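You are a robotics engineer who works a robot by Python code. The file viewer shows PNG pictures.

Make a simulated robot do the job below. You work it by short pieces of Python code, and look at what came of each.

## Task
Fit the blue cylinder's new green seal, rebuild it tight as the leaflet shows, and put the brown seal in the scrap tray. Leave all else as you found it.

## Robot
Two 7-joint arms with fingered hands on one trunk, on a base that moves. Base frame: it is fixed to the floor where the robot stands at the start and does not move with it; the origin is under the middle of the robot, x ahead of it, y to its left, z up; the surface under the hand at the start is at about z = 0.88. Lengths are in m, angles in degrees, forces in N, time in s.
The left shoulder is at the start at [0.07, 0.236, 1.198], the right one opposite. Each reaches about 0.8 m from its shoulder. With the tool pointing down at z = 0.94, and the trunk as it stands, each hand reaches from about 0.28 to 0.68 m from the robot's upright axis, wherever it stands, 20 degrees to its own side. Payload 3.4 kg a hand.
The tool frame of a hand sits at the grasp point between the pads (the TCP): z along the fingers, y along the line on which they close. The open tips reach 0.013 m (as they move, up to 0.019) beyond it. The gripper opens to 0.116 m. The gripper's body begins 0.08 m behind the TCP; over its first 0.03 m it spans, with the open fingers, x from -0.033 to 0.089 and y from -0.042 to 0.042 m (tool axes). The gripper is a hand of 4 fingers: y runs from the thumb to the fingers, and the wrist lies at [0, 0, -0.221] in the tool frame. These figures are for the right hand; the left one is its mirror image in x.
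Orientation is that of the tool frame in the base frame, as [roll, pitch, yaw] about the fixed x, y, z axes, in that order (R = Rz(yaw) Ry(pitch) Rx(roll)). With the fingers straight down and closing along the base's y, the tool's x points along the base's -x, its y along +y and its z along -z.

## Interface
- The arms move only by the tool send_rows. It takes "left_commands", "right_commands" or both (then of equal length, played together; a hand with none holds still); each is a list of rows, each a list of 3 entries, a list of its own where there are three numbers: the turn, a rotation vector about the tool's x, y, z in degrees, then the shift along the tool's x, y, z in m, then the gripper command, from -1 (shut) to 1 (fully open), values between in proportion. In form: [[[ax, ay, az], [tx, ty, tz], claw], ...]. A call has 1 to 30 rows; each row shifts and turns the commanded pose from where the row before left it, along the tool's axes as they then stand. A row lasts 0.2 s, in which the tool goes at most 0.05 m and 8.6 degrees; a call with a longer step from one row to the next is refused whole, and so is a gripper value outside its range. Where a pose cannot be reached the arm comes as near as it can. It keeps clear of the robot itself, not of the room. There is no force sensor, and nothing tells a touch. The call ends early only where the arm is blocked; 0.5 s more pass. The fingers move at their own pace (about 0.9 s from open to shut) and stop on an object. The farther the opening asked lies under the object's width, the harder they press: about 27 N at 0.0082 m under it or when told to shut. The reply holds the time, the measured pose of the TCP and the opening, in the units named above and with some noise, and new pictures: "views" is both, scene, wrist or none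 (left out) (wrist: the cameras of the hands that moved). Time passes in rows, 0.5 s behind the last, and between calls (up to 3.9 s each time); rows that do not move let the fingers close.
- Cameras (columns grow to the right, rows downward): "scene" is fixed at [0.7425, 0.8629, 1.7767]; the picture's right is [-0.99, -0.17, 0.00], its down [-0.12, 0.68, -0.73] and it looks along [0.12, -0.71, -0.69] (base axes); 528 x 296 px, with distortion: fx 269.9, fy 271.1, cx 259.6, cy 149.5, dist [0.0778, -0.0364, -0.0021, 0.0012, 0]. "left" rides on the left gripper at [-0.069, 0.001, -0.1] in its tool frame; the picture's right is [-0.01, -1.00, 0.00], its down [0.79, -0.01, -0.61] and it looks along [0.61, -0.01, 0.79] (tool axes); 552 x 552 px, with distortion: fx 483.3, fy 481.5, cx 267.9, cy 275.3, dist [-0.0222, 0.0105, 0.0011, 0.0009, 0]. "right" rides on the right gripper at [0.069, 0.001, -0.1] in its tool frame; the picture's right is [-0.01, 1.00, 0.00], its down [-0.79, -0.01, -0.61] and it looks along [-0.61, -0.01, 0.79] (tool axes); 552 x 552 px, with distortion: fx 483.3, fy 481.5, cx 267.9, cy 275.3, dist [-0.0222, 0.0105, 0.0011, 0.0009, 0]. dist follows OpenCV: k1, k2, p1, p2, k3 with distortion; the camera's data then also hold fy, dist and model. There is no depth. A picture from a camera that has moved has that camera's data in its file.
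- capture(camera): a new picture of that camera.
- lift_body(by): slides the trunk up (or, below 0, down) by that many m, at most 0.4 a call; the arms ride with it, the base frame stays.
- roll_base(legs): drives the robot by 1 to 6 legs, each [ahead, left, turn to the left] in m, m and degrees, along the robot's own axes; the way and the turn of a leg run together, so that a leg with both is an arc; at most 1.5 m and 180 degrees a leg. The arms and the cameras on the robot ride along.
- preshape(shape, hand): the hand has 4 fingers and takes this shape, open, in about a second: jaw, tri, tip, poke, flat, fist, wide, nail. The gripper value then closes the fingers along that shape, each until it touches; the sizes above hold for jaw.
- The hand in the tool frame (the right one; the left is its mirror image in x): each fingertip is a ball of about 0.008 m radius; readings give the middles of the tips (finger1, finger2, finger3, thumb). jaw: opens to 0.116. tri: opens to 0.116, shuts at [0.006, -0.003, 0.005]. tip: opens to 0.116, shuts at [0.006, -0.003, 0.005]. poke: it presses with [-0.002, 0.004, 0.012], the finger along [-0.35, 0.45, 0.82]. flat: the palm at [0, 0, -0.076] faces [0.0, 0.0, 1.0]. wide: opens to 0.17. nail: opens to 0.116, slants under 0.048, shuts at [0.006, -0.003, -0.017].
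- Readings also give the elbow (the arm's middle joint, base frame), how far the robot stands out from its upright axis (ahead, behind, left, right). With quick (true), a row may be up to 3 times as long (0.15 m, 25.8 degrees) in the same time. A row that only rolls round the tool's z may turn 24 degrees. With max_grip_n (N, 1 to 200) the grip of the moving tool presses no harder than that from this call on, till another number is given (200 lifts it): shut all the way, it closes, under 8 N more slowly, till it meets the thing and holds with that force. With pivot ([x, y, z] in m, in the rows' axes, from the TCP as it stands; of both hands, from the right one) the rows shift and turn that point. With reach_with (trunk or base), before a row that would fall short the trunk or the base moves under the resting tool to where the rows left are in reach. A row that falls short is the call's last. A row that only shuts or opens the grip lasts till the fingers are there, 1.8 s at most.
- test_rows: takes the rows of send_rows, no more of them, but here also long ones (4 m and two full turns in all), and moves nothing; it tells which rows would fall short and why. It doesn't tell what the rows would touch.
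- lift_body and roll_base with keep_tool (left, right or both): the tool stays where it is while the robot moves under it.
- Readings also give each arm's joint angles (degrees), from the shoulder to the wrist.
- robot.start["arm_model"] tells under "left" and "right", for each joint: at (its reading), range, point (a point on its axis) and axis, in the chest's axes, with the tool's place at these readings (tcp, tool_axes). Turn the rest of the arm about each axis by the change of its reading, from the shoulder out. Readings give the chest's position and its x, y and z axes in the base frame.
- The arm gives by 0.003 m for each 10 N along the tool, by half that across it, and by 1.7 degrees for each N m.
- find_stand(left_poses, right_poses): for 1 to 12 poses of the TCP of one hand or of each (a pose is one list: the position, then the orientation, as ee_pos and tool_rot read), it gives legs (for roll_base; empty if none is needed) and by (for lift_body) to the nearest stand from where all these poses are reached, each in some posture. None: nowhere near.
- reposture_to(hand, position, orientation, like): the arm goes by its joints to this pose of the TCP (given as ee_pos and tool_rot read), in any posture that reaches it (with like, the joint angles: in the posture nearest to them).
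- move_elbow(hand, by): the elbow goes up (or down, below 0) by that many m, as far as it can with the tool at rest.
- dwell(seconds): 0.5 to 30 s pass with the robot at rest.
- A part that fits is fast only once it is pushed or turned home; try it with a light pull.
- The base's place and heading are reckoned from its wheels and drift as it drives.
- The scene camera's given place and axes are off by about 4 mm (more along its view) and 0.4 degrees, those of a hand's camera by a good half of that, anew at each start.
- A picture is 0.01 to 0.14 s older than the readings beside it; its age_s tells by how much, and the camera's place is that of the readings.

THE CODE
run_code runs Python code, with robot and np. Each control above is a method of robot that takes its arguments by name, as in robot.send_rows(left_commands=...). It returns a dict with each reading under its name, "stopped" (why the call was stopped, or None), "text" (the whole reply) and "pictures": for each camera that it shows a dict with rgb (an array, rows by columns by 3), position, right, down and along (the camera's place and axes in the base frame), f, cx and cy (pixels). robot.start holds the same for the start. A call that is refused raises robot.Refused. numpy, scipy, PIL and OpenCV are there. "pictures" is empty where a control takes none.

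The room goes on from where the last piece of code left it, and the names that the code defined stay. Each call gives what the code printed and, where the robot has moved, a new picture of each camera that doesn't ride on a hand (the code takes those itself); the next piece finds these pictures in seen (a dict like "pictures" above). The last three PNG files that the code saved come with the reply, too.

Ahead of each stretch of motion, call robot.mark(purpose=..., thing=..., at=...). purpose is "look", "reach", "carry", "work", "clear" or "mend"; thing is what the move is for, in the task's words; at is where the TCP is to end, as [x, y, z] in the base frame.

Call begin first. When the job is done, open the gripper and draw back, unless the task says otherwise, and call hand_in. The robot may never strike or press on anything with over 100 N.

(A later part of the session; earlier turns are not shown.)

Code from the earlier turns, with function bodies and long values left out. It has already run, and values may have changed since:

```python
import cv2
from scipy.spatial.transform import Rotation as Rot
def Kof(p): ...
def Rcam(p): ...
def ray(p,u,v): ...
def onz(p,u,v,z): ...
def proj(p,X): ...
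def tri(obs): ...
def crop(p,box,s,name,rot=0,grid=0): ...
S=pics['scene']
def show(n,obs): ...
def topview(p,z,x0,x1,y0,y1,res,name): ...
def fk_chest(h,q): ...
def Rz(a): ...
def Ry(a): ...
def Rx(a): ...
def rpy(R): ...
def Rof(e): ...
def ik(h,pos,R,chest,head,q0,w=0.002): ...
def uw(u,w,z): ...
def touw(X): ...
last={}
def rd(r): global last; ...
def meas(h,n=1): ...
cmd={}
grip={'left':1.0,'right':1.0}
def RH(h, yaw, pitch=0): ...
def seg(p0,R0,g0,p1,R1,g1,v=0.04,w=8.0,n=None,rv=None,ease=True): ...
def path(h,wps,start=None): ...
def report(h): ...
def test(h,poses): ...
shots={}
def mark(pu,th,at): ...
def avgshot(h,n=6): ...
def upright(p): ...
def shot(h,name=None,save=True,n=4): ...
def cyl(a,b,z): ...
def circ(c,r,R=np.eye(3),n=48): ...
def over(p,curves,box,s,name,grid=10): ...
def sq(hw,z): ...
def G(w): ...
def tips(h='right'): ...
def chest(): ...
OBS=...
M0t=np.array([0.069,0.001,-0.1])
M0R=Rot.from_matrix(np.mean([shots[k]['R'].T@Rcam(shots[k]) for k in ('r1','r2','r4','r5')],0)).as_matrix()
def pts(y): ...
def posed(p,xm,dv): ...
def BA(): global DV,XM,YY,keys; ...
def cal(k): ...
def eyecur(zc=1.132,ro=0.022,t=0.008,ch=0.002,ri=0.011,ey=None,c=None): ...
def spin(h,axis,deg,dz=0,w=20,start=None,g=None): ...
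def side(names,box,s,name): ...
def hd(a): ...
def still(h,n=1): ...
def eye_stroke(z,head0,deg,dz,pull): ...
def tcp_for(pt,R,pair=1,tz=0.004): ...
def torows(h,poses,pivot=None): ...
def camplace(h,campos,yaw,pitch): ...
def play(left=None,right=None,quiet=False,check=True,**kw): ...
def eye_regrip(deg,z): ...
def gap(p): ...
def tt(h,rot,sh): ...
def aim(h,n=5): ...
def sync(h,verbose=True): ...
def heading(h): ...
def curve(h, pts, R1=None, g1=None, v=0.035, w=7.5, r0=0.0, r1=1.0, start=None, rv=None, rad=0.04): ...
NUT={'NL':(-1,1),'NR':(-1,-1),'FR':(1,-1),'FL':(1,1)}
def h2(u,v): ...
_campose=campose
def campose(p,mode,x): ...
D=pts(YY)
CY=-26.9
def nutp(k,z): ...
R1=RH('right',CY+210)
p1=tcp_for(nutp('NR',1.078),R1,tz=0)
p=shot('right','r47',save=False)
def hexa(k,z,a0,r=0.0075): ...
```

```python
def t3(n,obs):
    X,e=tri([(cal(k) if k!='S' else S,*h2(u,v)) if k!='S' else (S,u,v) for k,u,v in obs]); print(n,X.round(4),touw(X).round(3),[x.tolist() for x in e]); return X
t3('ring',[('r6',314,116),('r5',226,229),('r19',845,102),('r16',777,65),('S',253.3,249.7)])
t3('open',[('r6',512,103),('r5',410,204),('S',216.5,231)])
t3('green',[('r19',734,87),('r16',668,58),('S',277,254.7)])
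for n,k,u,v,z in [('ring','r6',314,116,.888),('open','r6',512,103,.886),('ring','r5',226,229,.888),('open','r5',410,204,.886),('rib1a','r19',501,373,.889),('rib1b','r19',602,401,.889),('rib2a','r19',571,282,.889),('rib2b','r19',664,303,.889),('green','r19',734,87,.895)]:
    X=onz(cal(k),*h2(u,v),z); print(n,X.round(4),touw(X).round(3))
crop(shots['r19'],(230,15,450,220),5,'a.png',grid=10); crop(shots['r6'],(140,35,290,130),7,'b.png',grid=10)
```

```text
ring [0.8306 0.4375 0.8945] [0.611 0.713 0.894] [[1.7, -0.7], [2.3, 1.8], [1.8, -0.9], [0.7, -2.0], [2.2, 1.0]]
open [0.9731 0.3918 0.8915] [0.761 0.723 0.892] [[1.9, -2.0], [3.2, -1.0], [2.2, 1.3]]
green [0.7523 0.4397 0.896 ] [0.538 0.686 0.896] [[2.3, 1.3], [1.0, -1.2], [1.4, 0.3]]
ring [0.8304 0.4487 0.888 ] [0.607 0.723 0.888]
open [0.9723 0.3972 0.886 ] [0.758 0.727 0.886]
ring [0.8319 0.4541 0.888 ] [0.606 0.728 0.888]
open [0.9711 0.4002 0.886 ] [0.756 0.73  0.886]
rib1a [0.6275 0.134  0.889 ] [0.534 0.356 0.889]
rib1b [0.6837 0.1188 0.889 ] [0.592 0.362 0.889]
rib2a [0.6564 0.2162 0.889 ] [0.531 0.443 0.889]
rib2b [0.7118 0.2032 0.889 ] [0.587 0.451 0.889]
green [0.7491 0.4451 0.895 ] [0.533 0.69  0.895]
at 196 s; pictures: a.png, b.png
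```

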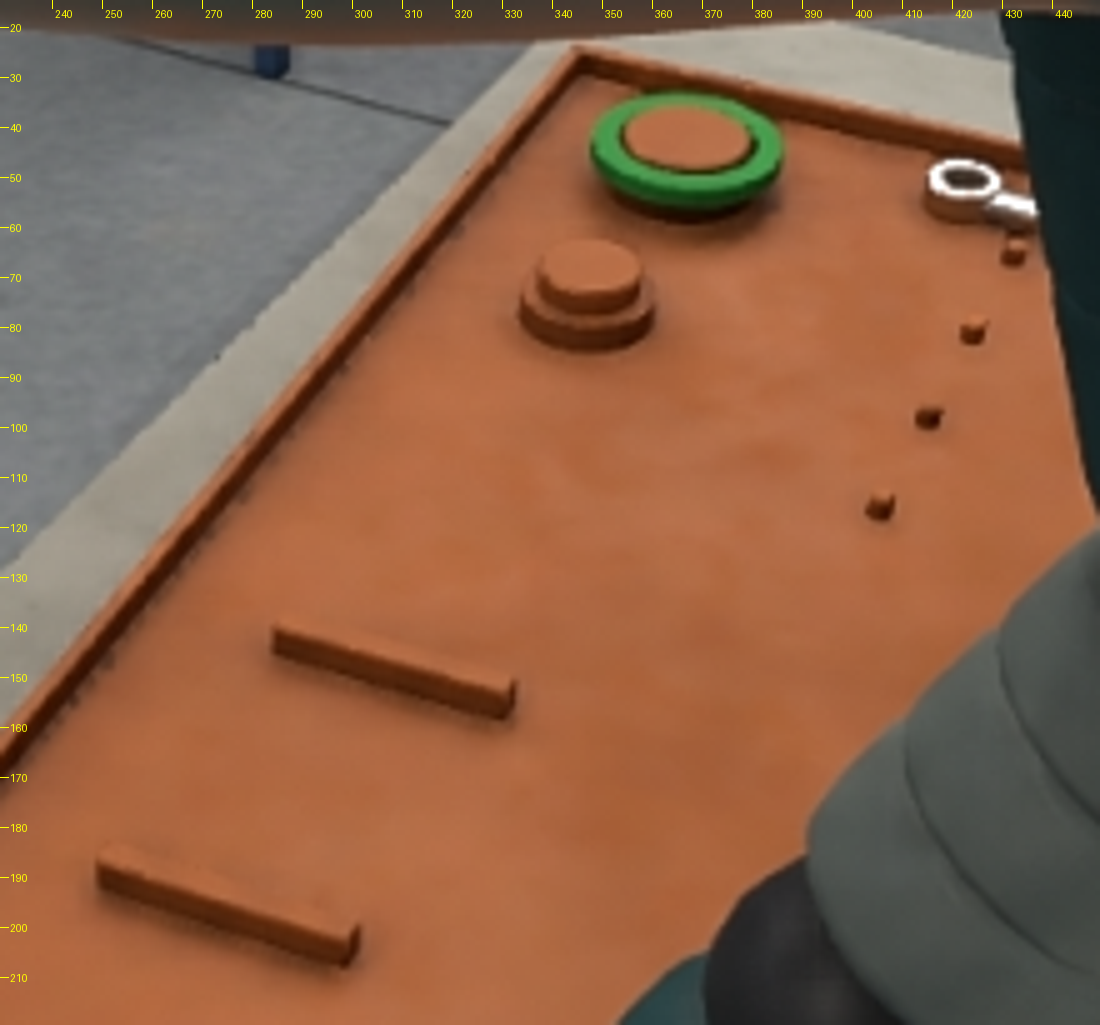

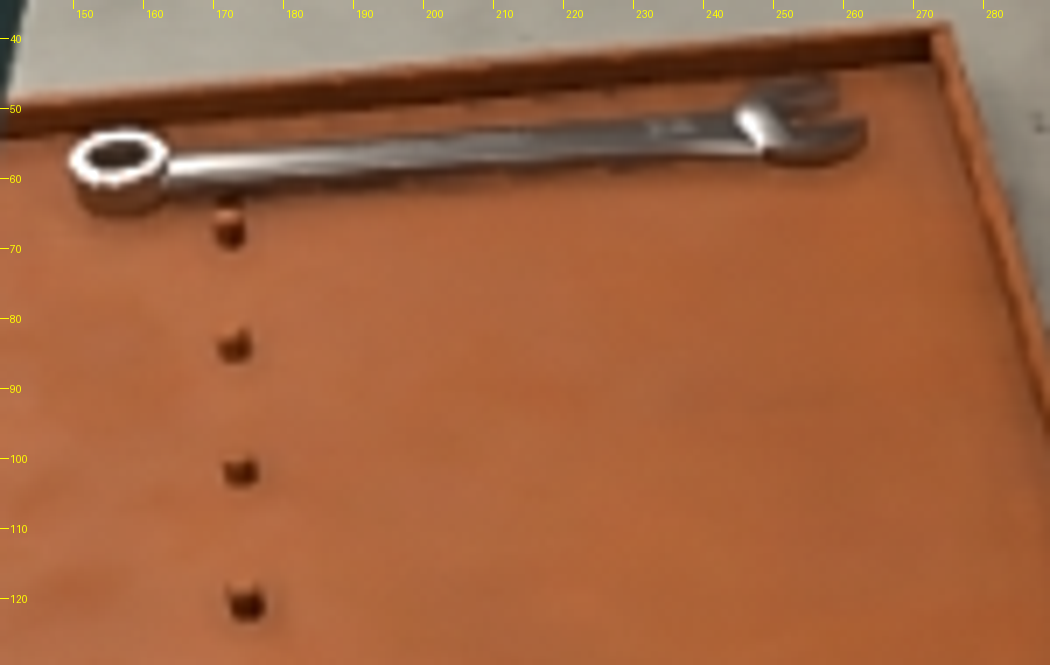

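```python
sync('left')
SPR=np.array([0.831,0.442,0]); SPH=-18.7
ps=SPR+0.062*hd(SPH)
RLs=RH('left',SPH)
P=curve('left',[uw(0.60,0.36,1.08),ps+[0,0,1.03]-0.04*hd(SPH),ps+[0,0,0.97]-0.03*hd(SPH)],RLs,g1=G(0.03),v=0.04,rad=0.08)
test('left',P); print(len(P))
test('left',P+path('left',[dict(p=ps+[0,0,0.885])],start=P[-1]))
```

```text
sync left drift [-0.3 -0.6  0.3] [0.02 0.   0.01] meas-aim [-1.1  0.5  0.5]
every row is in reach
left fingertips at the last pose, as now bent (base frame): [[0.822, 0.375, 0.965], [0.858, 0.363, 0.965], [0.901, 0.488, 0.965], [0.865, 0.501, 0.965]]
17
every row is in reach
left fingertips at the last pose, as now bent (base frame): [[0.851, 0.366, 0.88], [0.887, 0.354, 0.88], [0.929, 0.479, 0.88], [0.893, 0.491, 0.88]]
at 196 s; pictures: scene
```

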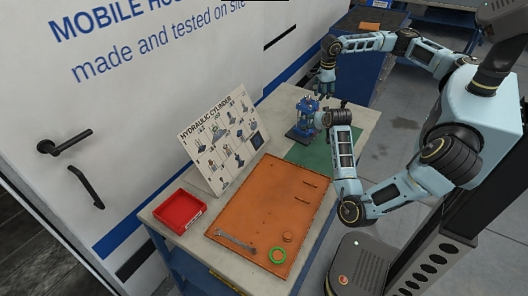

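```python
mark('reach','spanner',ps+[0,0,0.885])
rd(robot.preshape(shape='nail',hand='left')); grip['left']=1.0
play(left=P); tips('left'); sync('left'); p=shot('left','l29'); p['aim']=cmd['left']; print(last['chest position'])
```

```text
left pos [0.8595 0.4326 0.9718] err mm [-1.8  0.9  1.8] deg [ 0.1 -0.   0.1] w 0.0299 q [32.8, 52.9, -18.0, 72.6, -125.6, 98.0, 88.8] t 201.2
[[-0.0188, 0.0232, -0.0183], [0.0187, 0.0226, -0.0169], [0.0194, -0.0233, -0.0172], [-0.0194, -0.0226, -0.0163]]
sync left drift [0.3 0.1 0.1] [ 0.    0.   -0.01] meas-aim [-2.1  0.7  1.7]
[0.2307, 0.1463, 1.2968]
at 201 s; pictures: scene, l29.png
```

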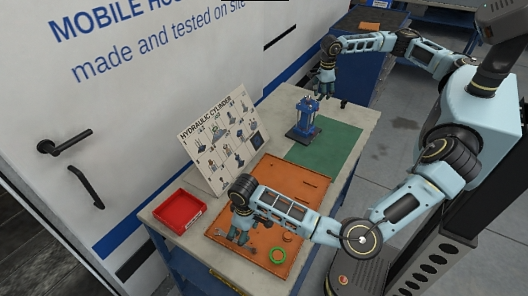

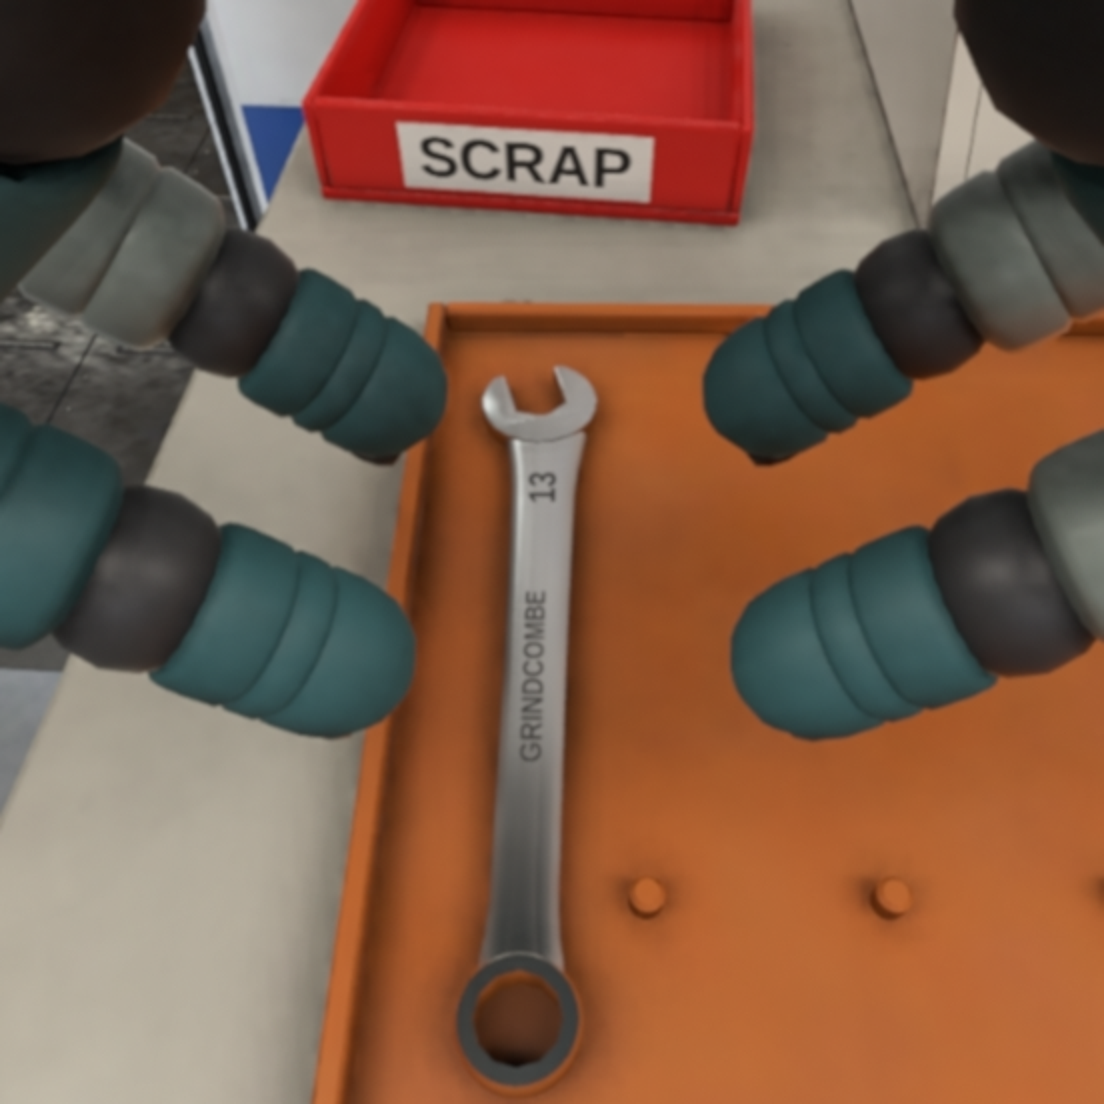

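```python
ML0t=np.array([-0.069,0.001,-0.1]); ML0R=Rot.from_matrix(np.mean([p['R'].T@Rcam(p) for k,p in shots.items() if p.get('hand')=='left' and k not in('l1',)],0)).as_matrix()
XL=np.zeros(6)
def toolcam(h,p):
    q=dict(p)
    t,R=(ML0t+XL[:3],ML0R@Rot.from_rotvec(XL[3:]).as_matrix()) if h=='left' else (M0t+XM[:3],M0R@Rot.from_rotvec(XM[3:]).as_matrix())
    q['position']=t; q['right'],q['down'],q['along']=R.T; return q
def best(p):
    h=p['hand']; mt,mR=(ML0t,ML0R) if h=='left' else (M0t,M0R)
    R1=Rcam(p)@mR.T; t1=p['position']-R1@mt
    if 'aim' in p: return 0.5*p['aim'][0]+0.25*(t1+p['tcp']),Rot.from_matrix([R1,p['R'],p['aim'][1]]).mean().as_matrix()
    return (t1+p['tcp'])/2,Rot.from_matrix([R1,p['R']]).mean().as_matrix()
def cal(k):
    p=shots[k]; t,R=best(p); q=toolcam(p['hand'],p); Rc=R@Rcam(q); q['position']=t+R@q['position']; q['right'],q['down'],q['along']=Rc.T; return q
def onx(q,u,v,x):
    o,d=ray(q,u,v); return o+d*(x-o[0])/d[0]
q=toolcam('left',shots['l29'])
print('tips pred',proj(q,np.array(last['left_fingertips'])).round(1)*2)
for n,u,v,x in [('tip',332,655,-.019),('dip',140,578,-.019),('tipR',815,657,-.019),('dipR',1025,582,-.019),('ftip',378,392,.019),('fdip',235,302,.019)]: print(n,onx(q,*h2(u,v),x).round(4))
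q=cal('l29')
for n,u,v,z in [('ring',518,1019,.892),('open',533,398,.887),('hl',503,700,.887),('hr',568,700,.887),('rim top in',378,800,.891),('rim top out',355,800,.891),('rim foot',388,800,.882),('peg',647,895,.888),('peg2',893,897,.888),('rimfar top',600,316,.891),('rimfar foot',600,332,.882),('redL',322,197,.878),('redR',738,222,.878)]:
    X=onz(q,*h2(u,v),z); print(n,X.round(4),touw(X).round(4),(Rz(-SPH)@(X-SPR)).round(4))
crop(shots['l29'],(140,440,350,552),6,'a.png',grid=10)
```

```text
tips pred [[795.  650.6]
 [747.  397. ]
 [375.8 389. ]
 [334.6 662.8]]
tip [-0.019  -0.0228 -0.0172]
dip [-0.019  -0.0375 -0.0302]
tipR [-0.019   0.0253 -0.0175]
dipR [-0.019   0.0413 -0.0305]
ftip [ 0.019  -0.023  -0.0171]
fdip [ 0.019  -0.0371 -0.0308]
ring [0.8315 0.4504 0.892 ] [0.6073 0.7249 0.892 ] [-0.0023  0.0081  0.892 ]
open [0.9809 0.4024 0.887 ] [0.7639 0.7352 0.887 ] [0.1547 0.0106 0.887 ]
hl [0.8941 0.4355 0.887 ] [0.671  0.7341 0.887 ] [0.0619 0.0141 0.887 ]
hr [0.8898 0.4223 0.887 ] [0.6719 0.7202 0.887 ] [6.20e-02 2.00e-04 8.87e-01]
rim top in [0.8783 0.4652 0.891 ] [0.6453 0.7558 0.891 ] [0.0373 0.0371 0.891 ]
rim top out [0.8797 0.4695 0.891 ] [0.6451 0.7603 0.891 ] [0.0373 0.0416 0.891 ]
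rim foot [0.8818 0.4638 0.882 ] [0.6491 0.7559 0.882 ] [0.0411 0.037  0.882 ]
peg [0.8454 0.4214 0.888 ] [0.6309 0.703  0.888 ] [ 0.0203 -0.0149  0.888 ]
peg2 [0.8305 0.3778 0.888 ] [0.6332 0.657  0.888 ] [ 0.0202 -0.061   0.888 ]
rimfar top [1.0033 0.3753 0.891 ] [0.7947 0.7183 0.891 ] [ 0.1846 -0.0079  0.891 ]
rimfar foot [1.0068 0.3739 0.882 ] [0.7985 0.7182 0.882 ] [ 0.1884 -0.0082  0.882 ]
redL [1.1099 0.4405 0.878 ] [0.8699 0.8181 0.878 ] [0.2647 0.088  0.878 ]
redR [1.0508 0.3085 0.878 ] [0.8634 0.6737 0.878 ] [ 0.251  -0.0559  0.878 ]
at 201 s; pictures: a.png
```

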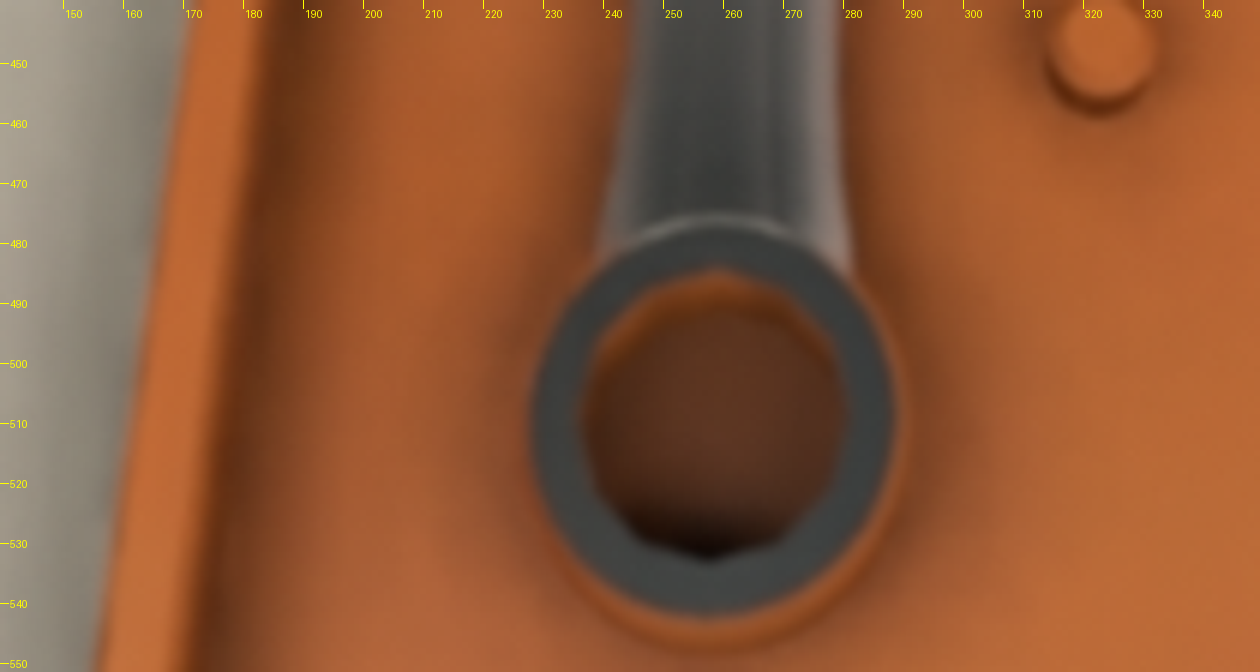

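```python
XL=np.array([0,-0.0012,0,0,0,0.])
q=cal('l29'); a=onz(q,*h2(518,1019),.891); b=onz(q,*h2(547,445),.887); SPH=np.degrees(np.arctan2(*(b-a)[[1,0]])); SPR=np.r_[a[:2],0]; print(SPR,SPH)
ps=SPR+0.064*hd(SPH); RLs=RH('left',SPH)
play(left=path('left',[dict(p=ps+[0,0,0.897],R=RLs,g=G(0.022),v=0.025)])); tips('left'); sync('left'); p=shot('left','l30'); p['aim']=cmd['left']; print(last['chest position'])
```

```text
[0.83204963 0.45154003 0.        ] -19.443375613674448
left pos [0.8921 0.4288 0.8967] err mm [-0.3 -1.4 -0.3] deg [-0.1  0.1  0.1] w 0.0217 q [42.0, 43.1, -25.2, 48.5, -131.6, 86.1, 79.0] t 202.7
[[-0.0189, 0.0189, -0.0174], [0.0183, 0.0189, -0.0169], [0.0181, -0.0188, -0.017], [-0.0189, -0.0186, -0.0173]]
sync left drift [ 0.3 -0.1 -0.2] [ 0.   -0.    0.01] meas-aim [-0.6 -1.4 -0.1]
[0.231, 0.1461, 1.2968]
at 203 s; pictures: scene, l30.png
```

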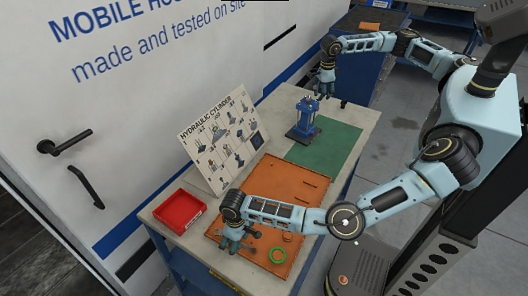

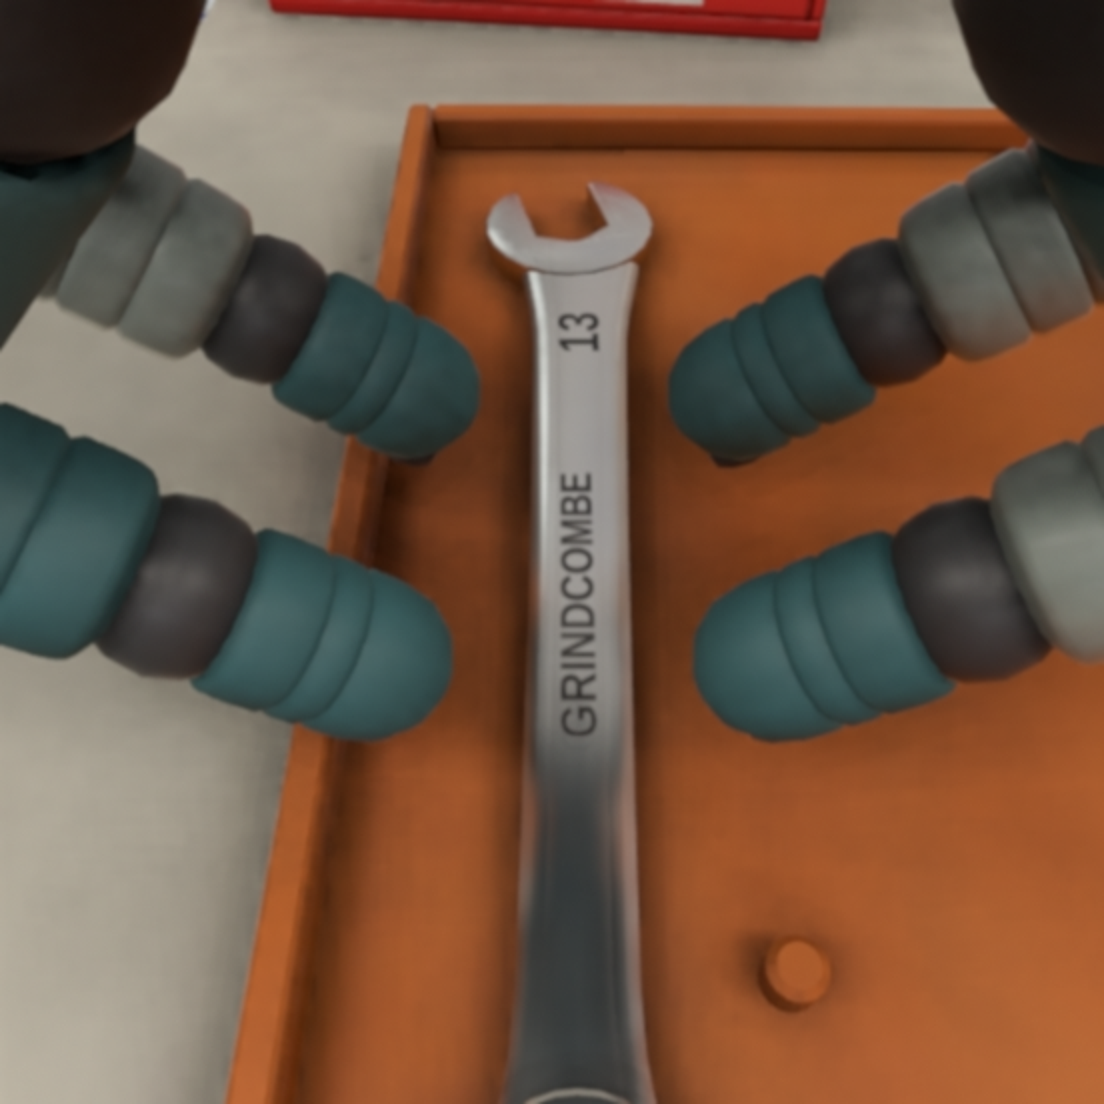

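```python
t3('peg',[('l29',647,895),('l30',797,970)])
t3('corner top',[('l29',429,303),('l30',412,105)])
t3('corner foot',[('l29',446,333),('l30',439,150)])
t3('13',[('l29',542,487),('l30',579,332)])
t3('G',[('l29',531,752),('l30',578,724)])
t3('redR',[('l29',738,222),('l30',818,38)])
ps=cmd['left'][0]*[1,1,0]+0.0012*hd(SPH-90)
for z in (0.880,0.8765,0.874):
    play(left=path('left',[dict(p=ps+[0,0,z],v=0.006)])); tips('left')
    if last['left_ee_pos'][2]-z>0.0018: break
shot('left','l31',save=False); crop(shots['l31'],(100,60,470,460),2,'a.png',grid=20)
```

```text
peg [0.8425 0.4246 0.8999] [0.627 0.705 0.9  ] [[0.0, -0.0], [-0.0, 0.1]]
corner top [1.0168 0.4221 0.8971] [0.79  0.767 0.897] [[1.5, 0.0], [-2.1, -0.1]]
corner foot [1.0111 0.4191 0.8899] [0.786 0.762 0.89 ] [[2.0, 0.1], [-2.8, -0.2]]
13 [0.9429 0.4121 0.8946] [0.725 0.73  0.895] [[1.3, 0.4], [-1.9, -0.6]]
G [0.8738 0.436  0.9012] [0.652 0.727 0.901] [[0.6, 1.3], [-1.1, -2.2]]
redR [1.0429 0.3135 0.8836] [0.854 0.675 0.884] [[1.0, 0.5], [-1.3, -0.7]]
left pos [0.893  0.4302 0.8805] err mm [0.7 1.2 0.5] deg [-0.1  0.1  0.2] w 0.0217 q [42.4, 41.6, -26.0, 45.0, -132.1, 83.4, 77.9] t 203.9
[[-0.0189, 0.0189, -0.0174], [0.0183, 0.0189, -0.0169], [0.0181, -0.0188, -0.017], [-0.0189, -0.0186, -0.0173]]
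left pos [0.8917 0.4281 0.8776] err mm [-0.6 -0.9  1.1] deg [0.2 0.  0.3] w 0.0218 q [42.8, 41.1, -26.3, 44.0, -132.5, 82.8, 77.8] t 204.6
[[-0.0189, 0.0189, -0.0174], [0.0183, 0.0189, -0.0169], [0.0181, -0.0188, -0.017], [-0.0192, -0.0192, -0.0176]]
left pos [0.8918 0.4284 0.8782] err mm [-0.5 -0.6  4.2] deg [ 0.3 -0.   0.3] w 0.022 q [43.0, 40.9, -26.5, 43.5, -132.6, 82.5, 77.7] t 205.0
[[-0.0189, 0.0189, -0.0174], [0.0183, 0.0189, -0.0169], [0.0195, -0.0194, -0.0177], [-0.0192, -0.0192, -0.0176]]
at 205 s; pictures: scene, a.png
```

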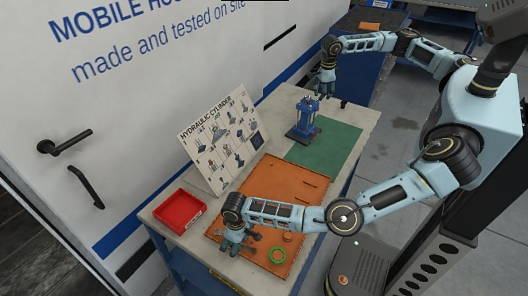

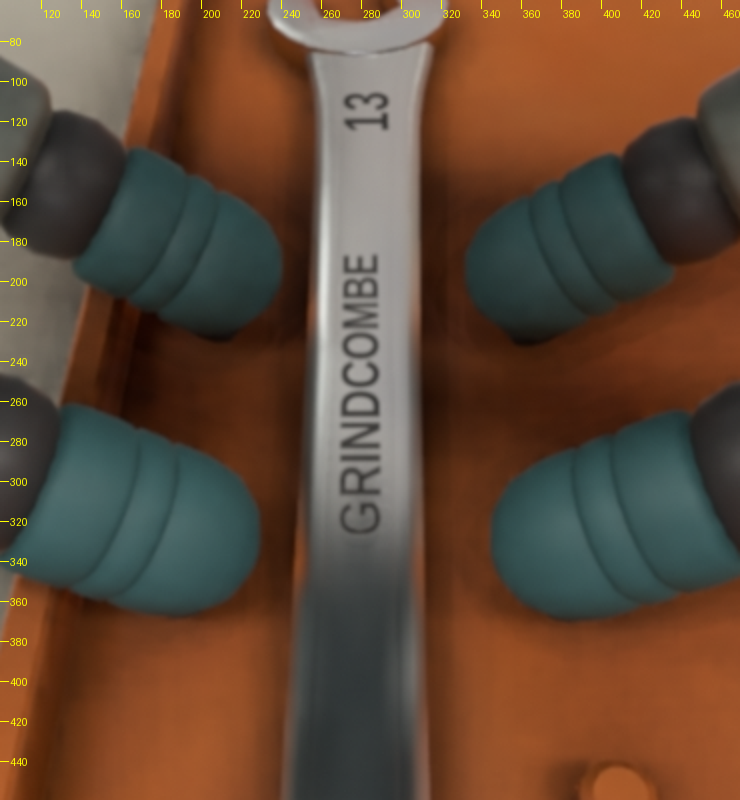

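```python
SP_HOME=(ps+[0,0,0.877],RLs)
mark('carry','spanner',uw(0.56,0.40,0.89))
play(left=path('left',[dict(p=ps+[0,0,0.8768],n=1),dict(g=-1,n=1)]),max_grip_n=5); tips('left'); shot('left','l32',save=False)
play(left=path('left',[dict(p=ps+[0,0,0.909],n=4,ease=False)])); tips('left'); shot('left','l33',save=False)
side(['l32','l33'],(140,20,430,552),2,'a.png')
```

```text
left pos [0.8923 0.4285 0.8782] err mm [ 0.  -0.5  1.4] deg [-0.  -0.   0.2] w 0.0095 q [42.8, 41.1, -26.3, 44.1, -132.3, 82.8, 77.7] t 206.0
[[-0.0186, 0.012, -0.0175], [0.018, 0.0119, -0.0166], [0.019, -0.0119, -0.0169], [-0.0192, -0.0142, -0.0171]]
left pos [0.8932 0.4294 0.9101] err mm [0.9 0.4 1.1] deg [ 0.   0.1 -0.2] w 0.0066 q [42.0, 44.4, -25.6, 51.2, -130.8, 87.8, 79.9] t 207.3
[[-0.0187, 0.0092, -0.019], [0.0189, 0.01, -0.0184], [0.0189, -0.0109, -0.0187], [-0.0194, -0.0098, -0.0174]]
at 207 s; pictures: scene, a.png
```

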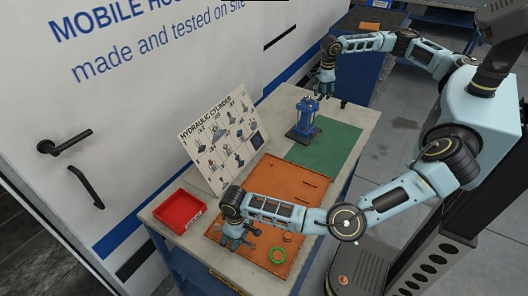

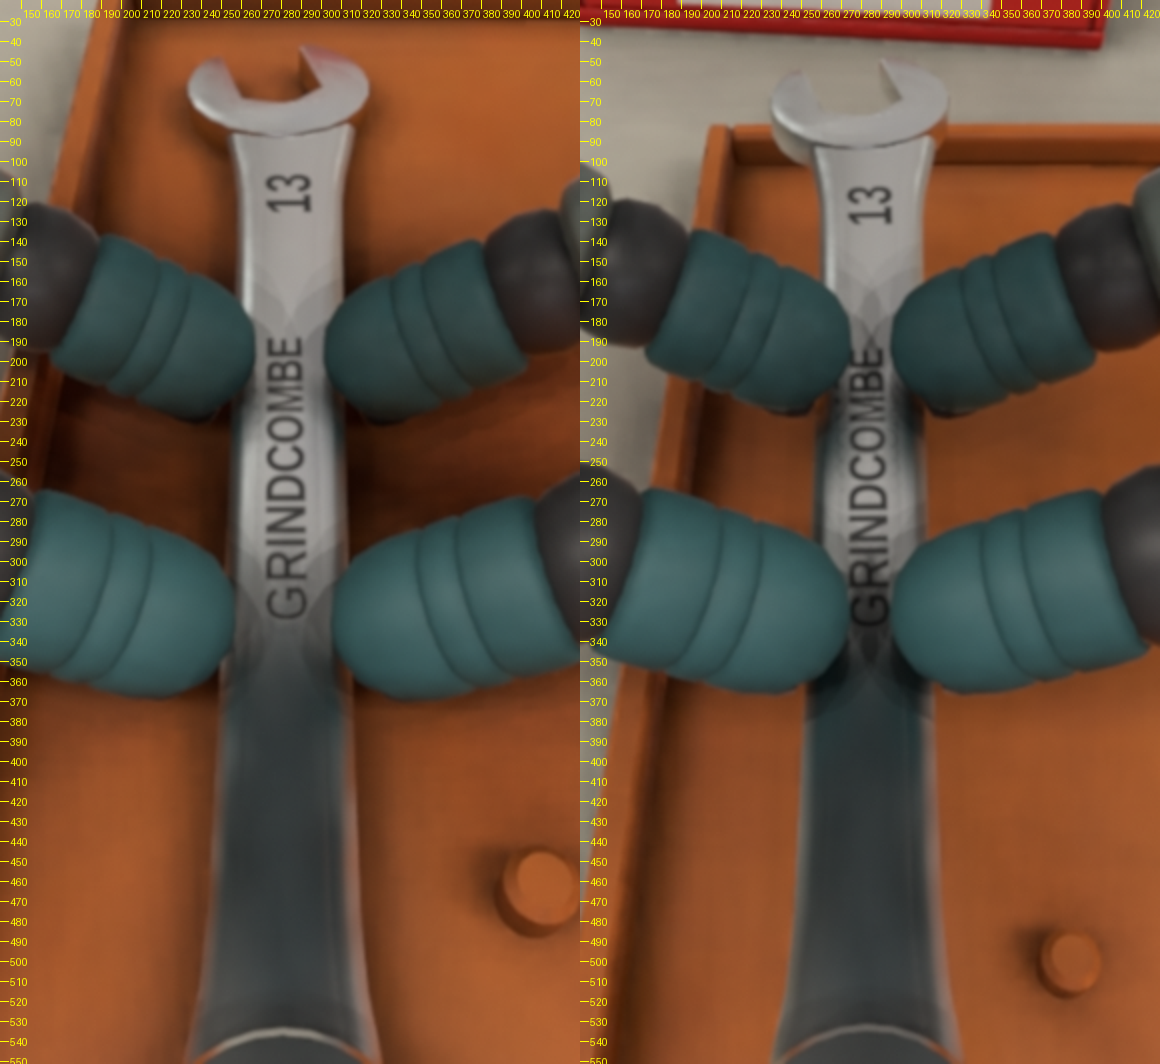

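```python
RIBH=71.2
pr=np.array([0.669,0.161,0]); RLr=RH('left',RIBH-180)
P=curve('left',[ps+[0,0,0.935],pr+[0,0,0.935],pr+[0,0,0.915]],RLr,v=0.025,w=6,r0=0.1,r1=0.92,rad=0.02)
play(left=P); tips('left'); sync('left'); p=shot('left','l34'); p['aim']=cmd['left']
```

```text
left pos [0.6689 0.1621 0.9154] err mm [-0.1  1.1  0.4] deg [ 0.1 -0.1  0.1] w 0.0045 q [28.8, 38.8, -47.9, 110.6, -132.9, 99.1, 52.7] t 212.5
[[-0.0185, 0.0102, -0.0178], [0.0193, 0.0068, -0.0196], [0.019, -0.0069, -0.02], [-0.0194, -0.0098, -0.0174]]
sync left drift [-0.1  0.2  0.3] [ 0.    0.   -0.05] meas-aim [0.  0.9 0.1]
at 213 s; pictures: scene, l34.png
```

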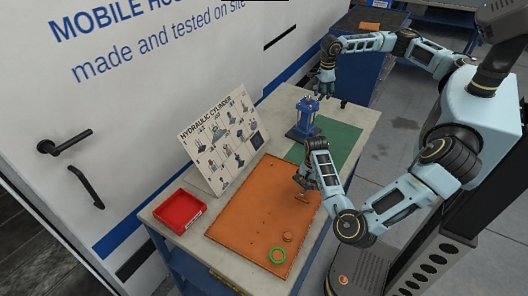

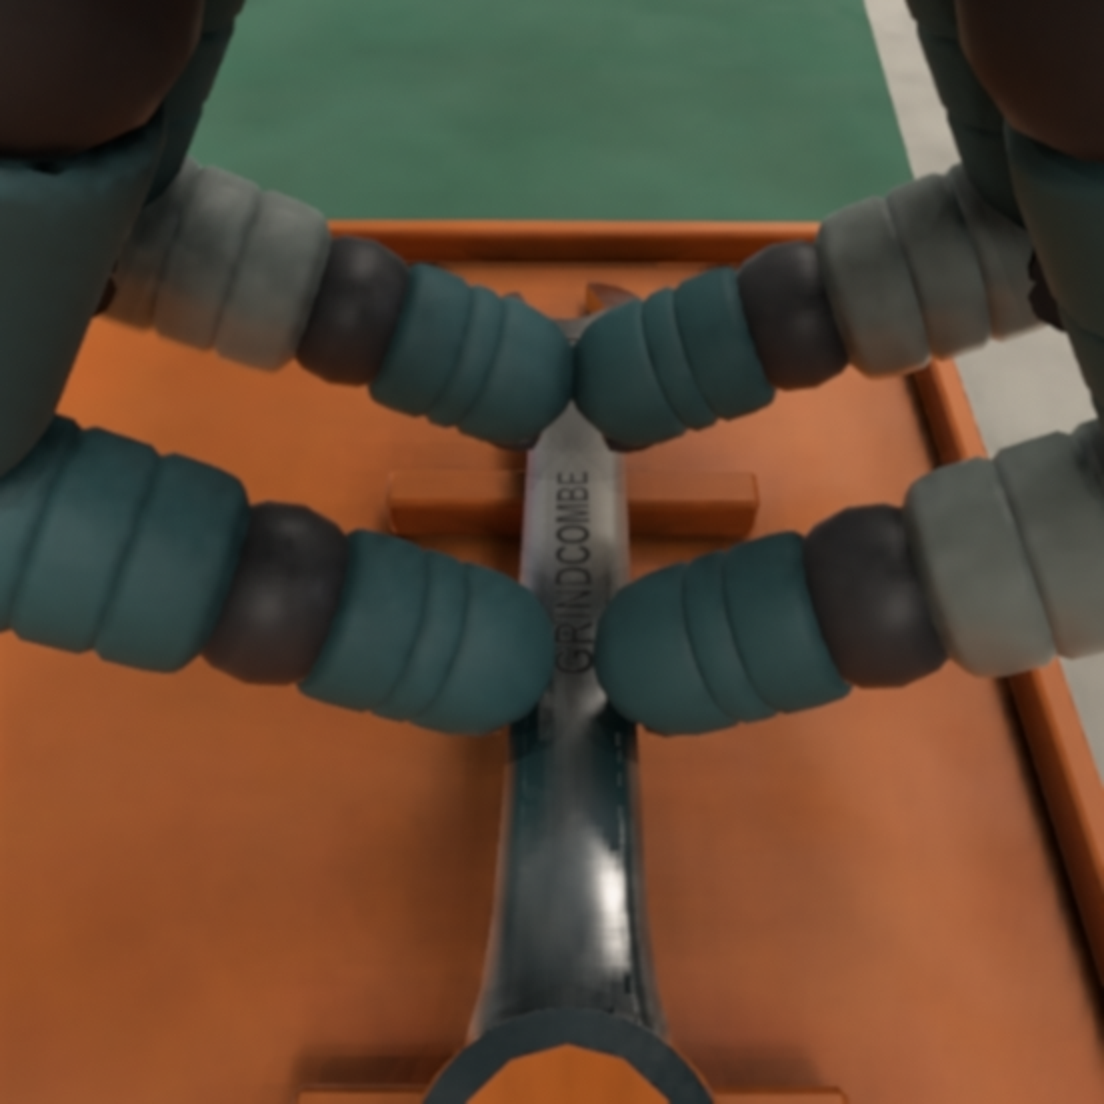

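```python
pr=cmd['left'][0]*[1,1,0]+0.008*hd(RIBH)
play(left=path('left',[dict(p=pr+[0,0,0.905],v=0.005),dict(p=pr+[0,0,0.893],v=0.004)])); tips('left'); shot('left','l35',save=False)
play(left=path('left',[dict(p=pr+[0,0,0.888],v=0.003)])); tips('left'); shot('left','l36',save=False)
side(['l35','l36'],(120,20,450,552),2,'a.png')
```

```text
left pos [0.6705 0.1689 0.8928] err mm [-0.9  0.1 -0.2] deg [ 0.1 -0.1  0.2] w 0.0044 q [27.0, 39.8, -48.7, 108.4, -134.0, 95.3, 51.1] t 214.6
[[-0.0185, 0.0102, -0.0178], [0.0193, 0.0068, -0.0196], [0.019, -0.0069, -0.02], [-0.0199, -0.0098, -0.0193]]
left pos [0.6704 0.1694 0.889 ] err mm [-1.   0.6  1. ] deg [ 0.1 -0.1  0.2] w 0.0022 q [26.8, 39.6, -49.1, 107.8, -134.5, 94.6, 50.9] t 215.5
[[-0.019, 0.007, -0.019], [0.0189, 0.006, -0.0199], [0.019, -0.0069, -0.02], [-0.0188, -0.0066, -0.0198]]
at 216 s; pictures: scene, a.png
```

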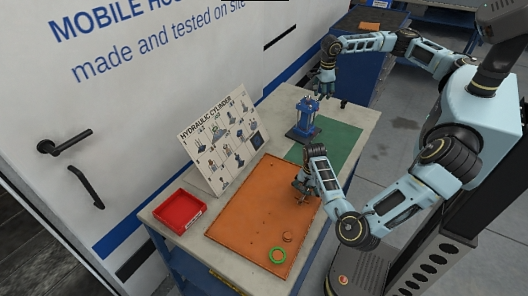

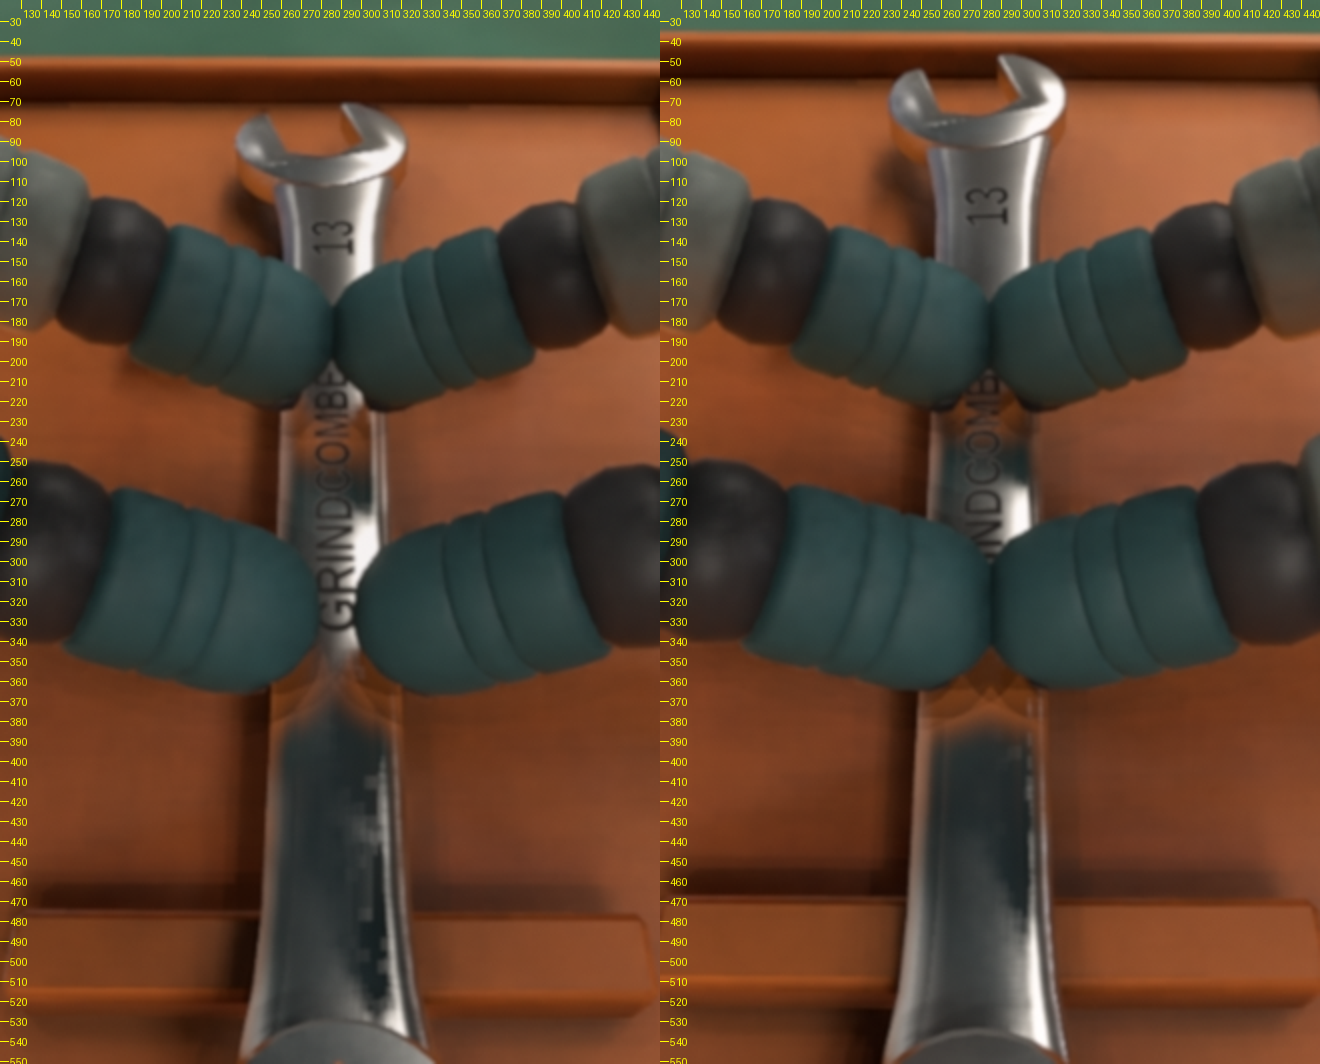

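```python
mark('clear','spanner',uw(0.58,0.66,1.03))
play(left=path('left',[dict(p=pr+[0,0,0.892],g=G(0.022),n=2),dict(p=pr+[0,0,0.93],n=2)])); sync('left'); p=shot('left','l37',save=False); p['aim']=cmd['left']
PL=curve('left',[pr+[0,0,0.98],uw(0.58,0.64,1.0)],RH('left',-85,20),g1=G(0.06),v=0.04)
mark('reach','spanner',[0.656,0.1255,0.9])
play(left=PL)
Rs=RH('right',RIBH); pg=np.array([0.656,0.1255,0])
p0=cmd['right'][0]
PR=curve('right',[p0+[-0.02,0,0.04],uw(0.56,0.2,1.10),pg+[0,0,1.0]-0.01*hd(RIBH),pg+[0,0,0.95]],Rs,g1=G(0.03),v=0.035,w=8.4,r0=0.08,r1=0.97)
play(right=PR); sync('right'); p=shot('right','r48'); p['aim']=cmd['right']
```

```text
left pos [0.6699 0.1691 0.9309] err mm [-1.5  0.3  0.9] deg [ 0.  -0.2  0.2] w 0.0223 q [28.6, 40.0, -45.5, 112.9, -131.5, 101.3, 52.4] t 216.9
sync left drift [-0.2  0.   0.1] [-0.   -0.    0.01] meas-aim [-1.4  0.3  0.8]
left pos [0.7744 0.382  0.9985] err mm [-0.5  0.5 -1.5] deg [-0.2 -0.1  0.1] w 0.0596 q [-11.7, 86.1, -0.7, 100.4, -78.8, 67.0, 31.5] t 219.5
right pos [0.6561 0.1267 0.9508] err mm [0.1 1.2 0.8] deg [-0.2  0.1 -0.1] w 0.0283 q [80.3, -11.5, -102.6, 66.9, -95.0, 76.7, 78.1] t 224.9
sync right drift [ 0.3 -0.1  0.4] [ 0.    0.   -0.07] meas-aim [-0.2  1.3  0.4]
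at 225 s; pictures: scene, r48.png
```

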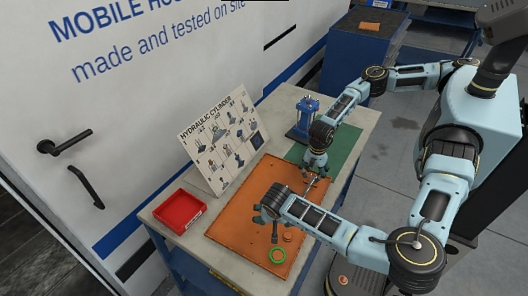

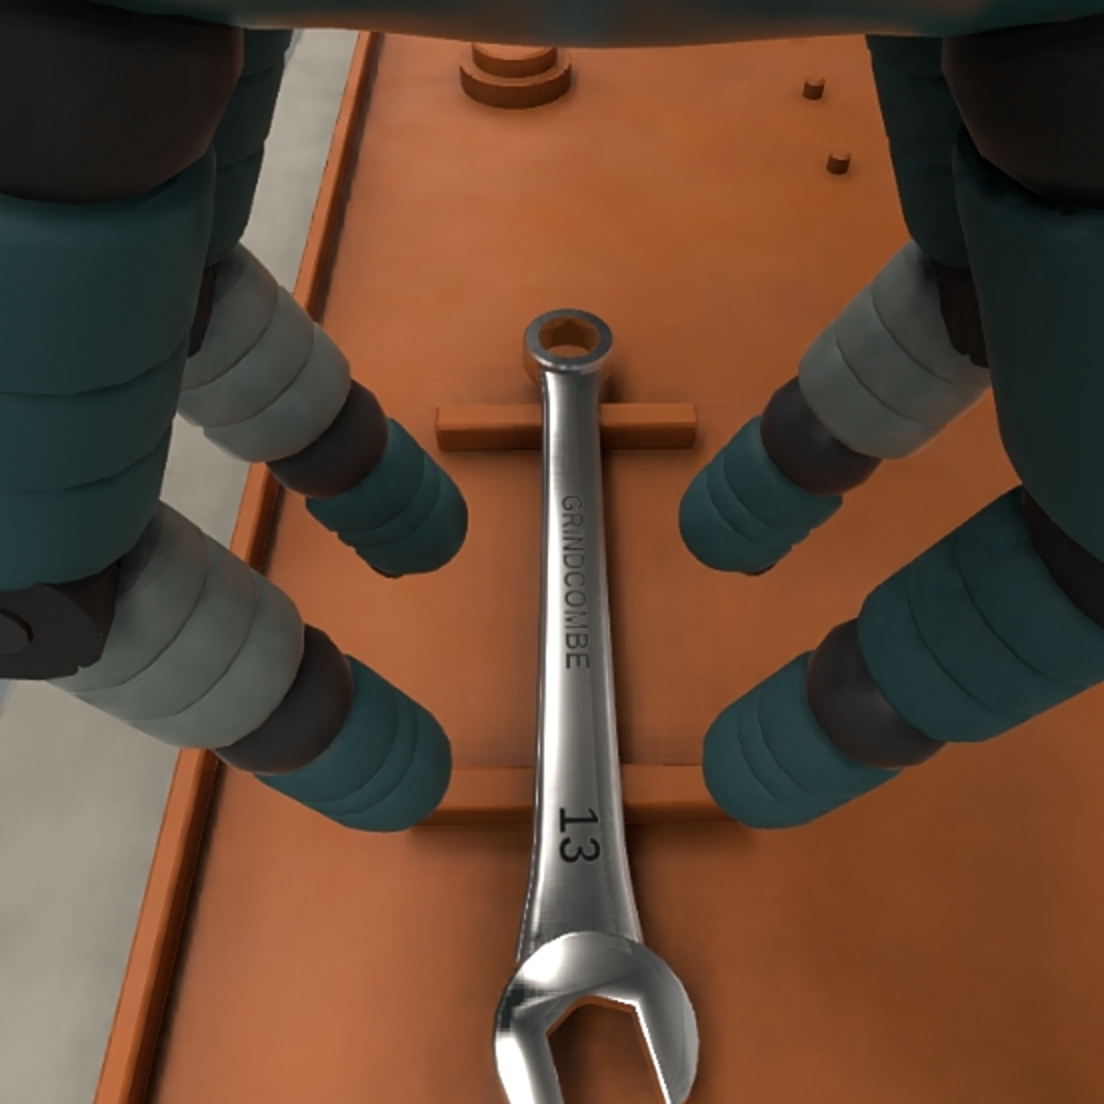

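```python
t3('rib2 L',[('r48',439,415),('r19',571,282)]); t3('rib2 R',[('r48',695,413),('r19',664,303)])
q=cal('r48'); t,R=best(shots['r48'])
for n,u,v,z in [('ring',568,334,.9005),('rib2',490,415,.8935),('rib1',490,787,.8935),('hL',539,700,.897),('hR',615,700,.897),('hL2',545,450,.897),('hR2',601,450,.897),('neck',590,932,.899),('ringL',525,336,.9005),('ringR',612,336,.9005)]:
    X=onz(q,*h2(u,v),z); print(n,X.round(4),(R.T@(X-t)).round(4))
crop(shots['r48'],(250,145,320,200),12,'a.png',grid=10)
```

```text
rib2 L [0.6568 0.227  0.8838] [0.527 0.453 0.884] [[-2.1, 5.9], [1.5, -2.0]]
rib2 R [0.7123 0.2026 0.8912] [0.588 0.451 0.891] [[-0.8, 3.0], [0.6, -1.1]]
ring [0.6913 0.2295 0.9005] [-1.098e-01  1.000e-04  4.980e-02]
rib2 [0.6682 0.217  0.8935] [-0.0905  0.0179  0.0569]
rib1 [0.6425 0.1314 0.8935] [-0.0012  0.0145  0.0571]
hL [0.6552 0.1428 0.897 ] [-0.016   0.0061  0.0535]
hR [0.668  0.1383 0.897 ] [-0.0159 -0.0074  0.0535]
hL2 [0.6755 0.1996 0.897 ] [-0.0764  0.0053  0.0534]
hR2 [0.6869 0.1956 0.897 ] [-0.0763 -0.0067  0.0534]
neck [0.6497 0.1017 0.899 ] [ 0.0247 -0.002   0.0516]
ringL [0.6816 0.2322 0.9005] [-0.1092  0.0101  0.0498]
ringR [0.7007 0.2255 0.9005] [-0.109  -0.0101  0.0498]
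at 225 s; pictures: a.png
```

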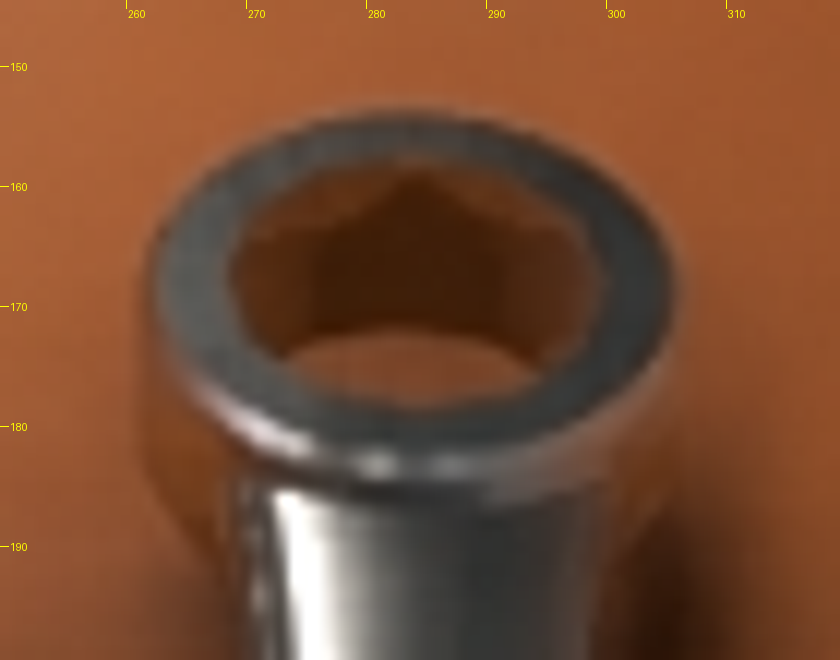

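```python
pg=cmd['right'][0]*[1,1,0]+0.003*hd(RIBH)+0.0005*hd(RIBH-90); Rs=RH('right',RIBH+0.4)
play(right=path('right',[dict(p=pg+[0,0,0.903],R=Rs,g=G(0.024),v=0.015)])); pz=[shot('right','r49',save=False)]
for z in (0.900,0.8975):
    play(right=path('right',[dict(p=pg+[0,0,z],n=2)])); pz.append(shot('right','r50',save=False)); print(pz[-1]['position'])
def shift(a,b,box):
    x0,y0,x1,y1=box; A_=a['rgb'][y0:y1,x0:x1].astype(np.float32).mean(2); B_=b['rgb'][y0:y1,x0:x1].astype(np.float32).mean(2)
    W=np.eye(2,3,dtype=np.float32); cv2.findTransformECC(A_,B_,W,cv2.MOTION_TRANSLATION,(3,60,1e-5)); return W[:,2].round(2)
print([shift(pz[i],pz[i+1],(200,55,370,150)) for i in range(2)])
crop(pz[-1],(120,40,450,552),2,'a.png',grid=20)
```

```text
right pos [0.6577 0.1282 0.9037] err mm [-0.   0.1  0.7] deg [-0.3 -0.1  0. ] w 0.0241 q [74.9, -14.3, -106.2, 60.1, -97.4, 72.2, 75.2] t 226.5
right pos [0.6574 0.1283 0.9002] err mm [-0.3  0.2  0.2] deg [-0.2 -0.2  0. ] w 0.0241 q [74.6, -14.5, -106.4, 59.8, -97.5, 71.9, 75.2] t 227.2
[0.6331 0.0639 1.0004]
right pos [0.6572 0.1289 0.8988] err mm [-0.5  0.8  1.3] deg [-0.2 -0.2  0. ] w 0.0242 q [74.4, -14.6, -106.4, 59.6, -97.5, 71.8, 75.1] t 227.8
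[0.634  0.0637 0.9997]
[array([ 1.01, -5.73], dtype=float32), array([ 1.9 , -1.81], dtype=float32)]
at 228 s; pictures: scene, a.png
```

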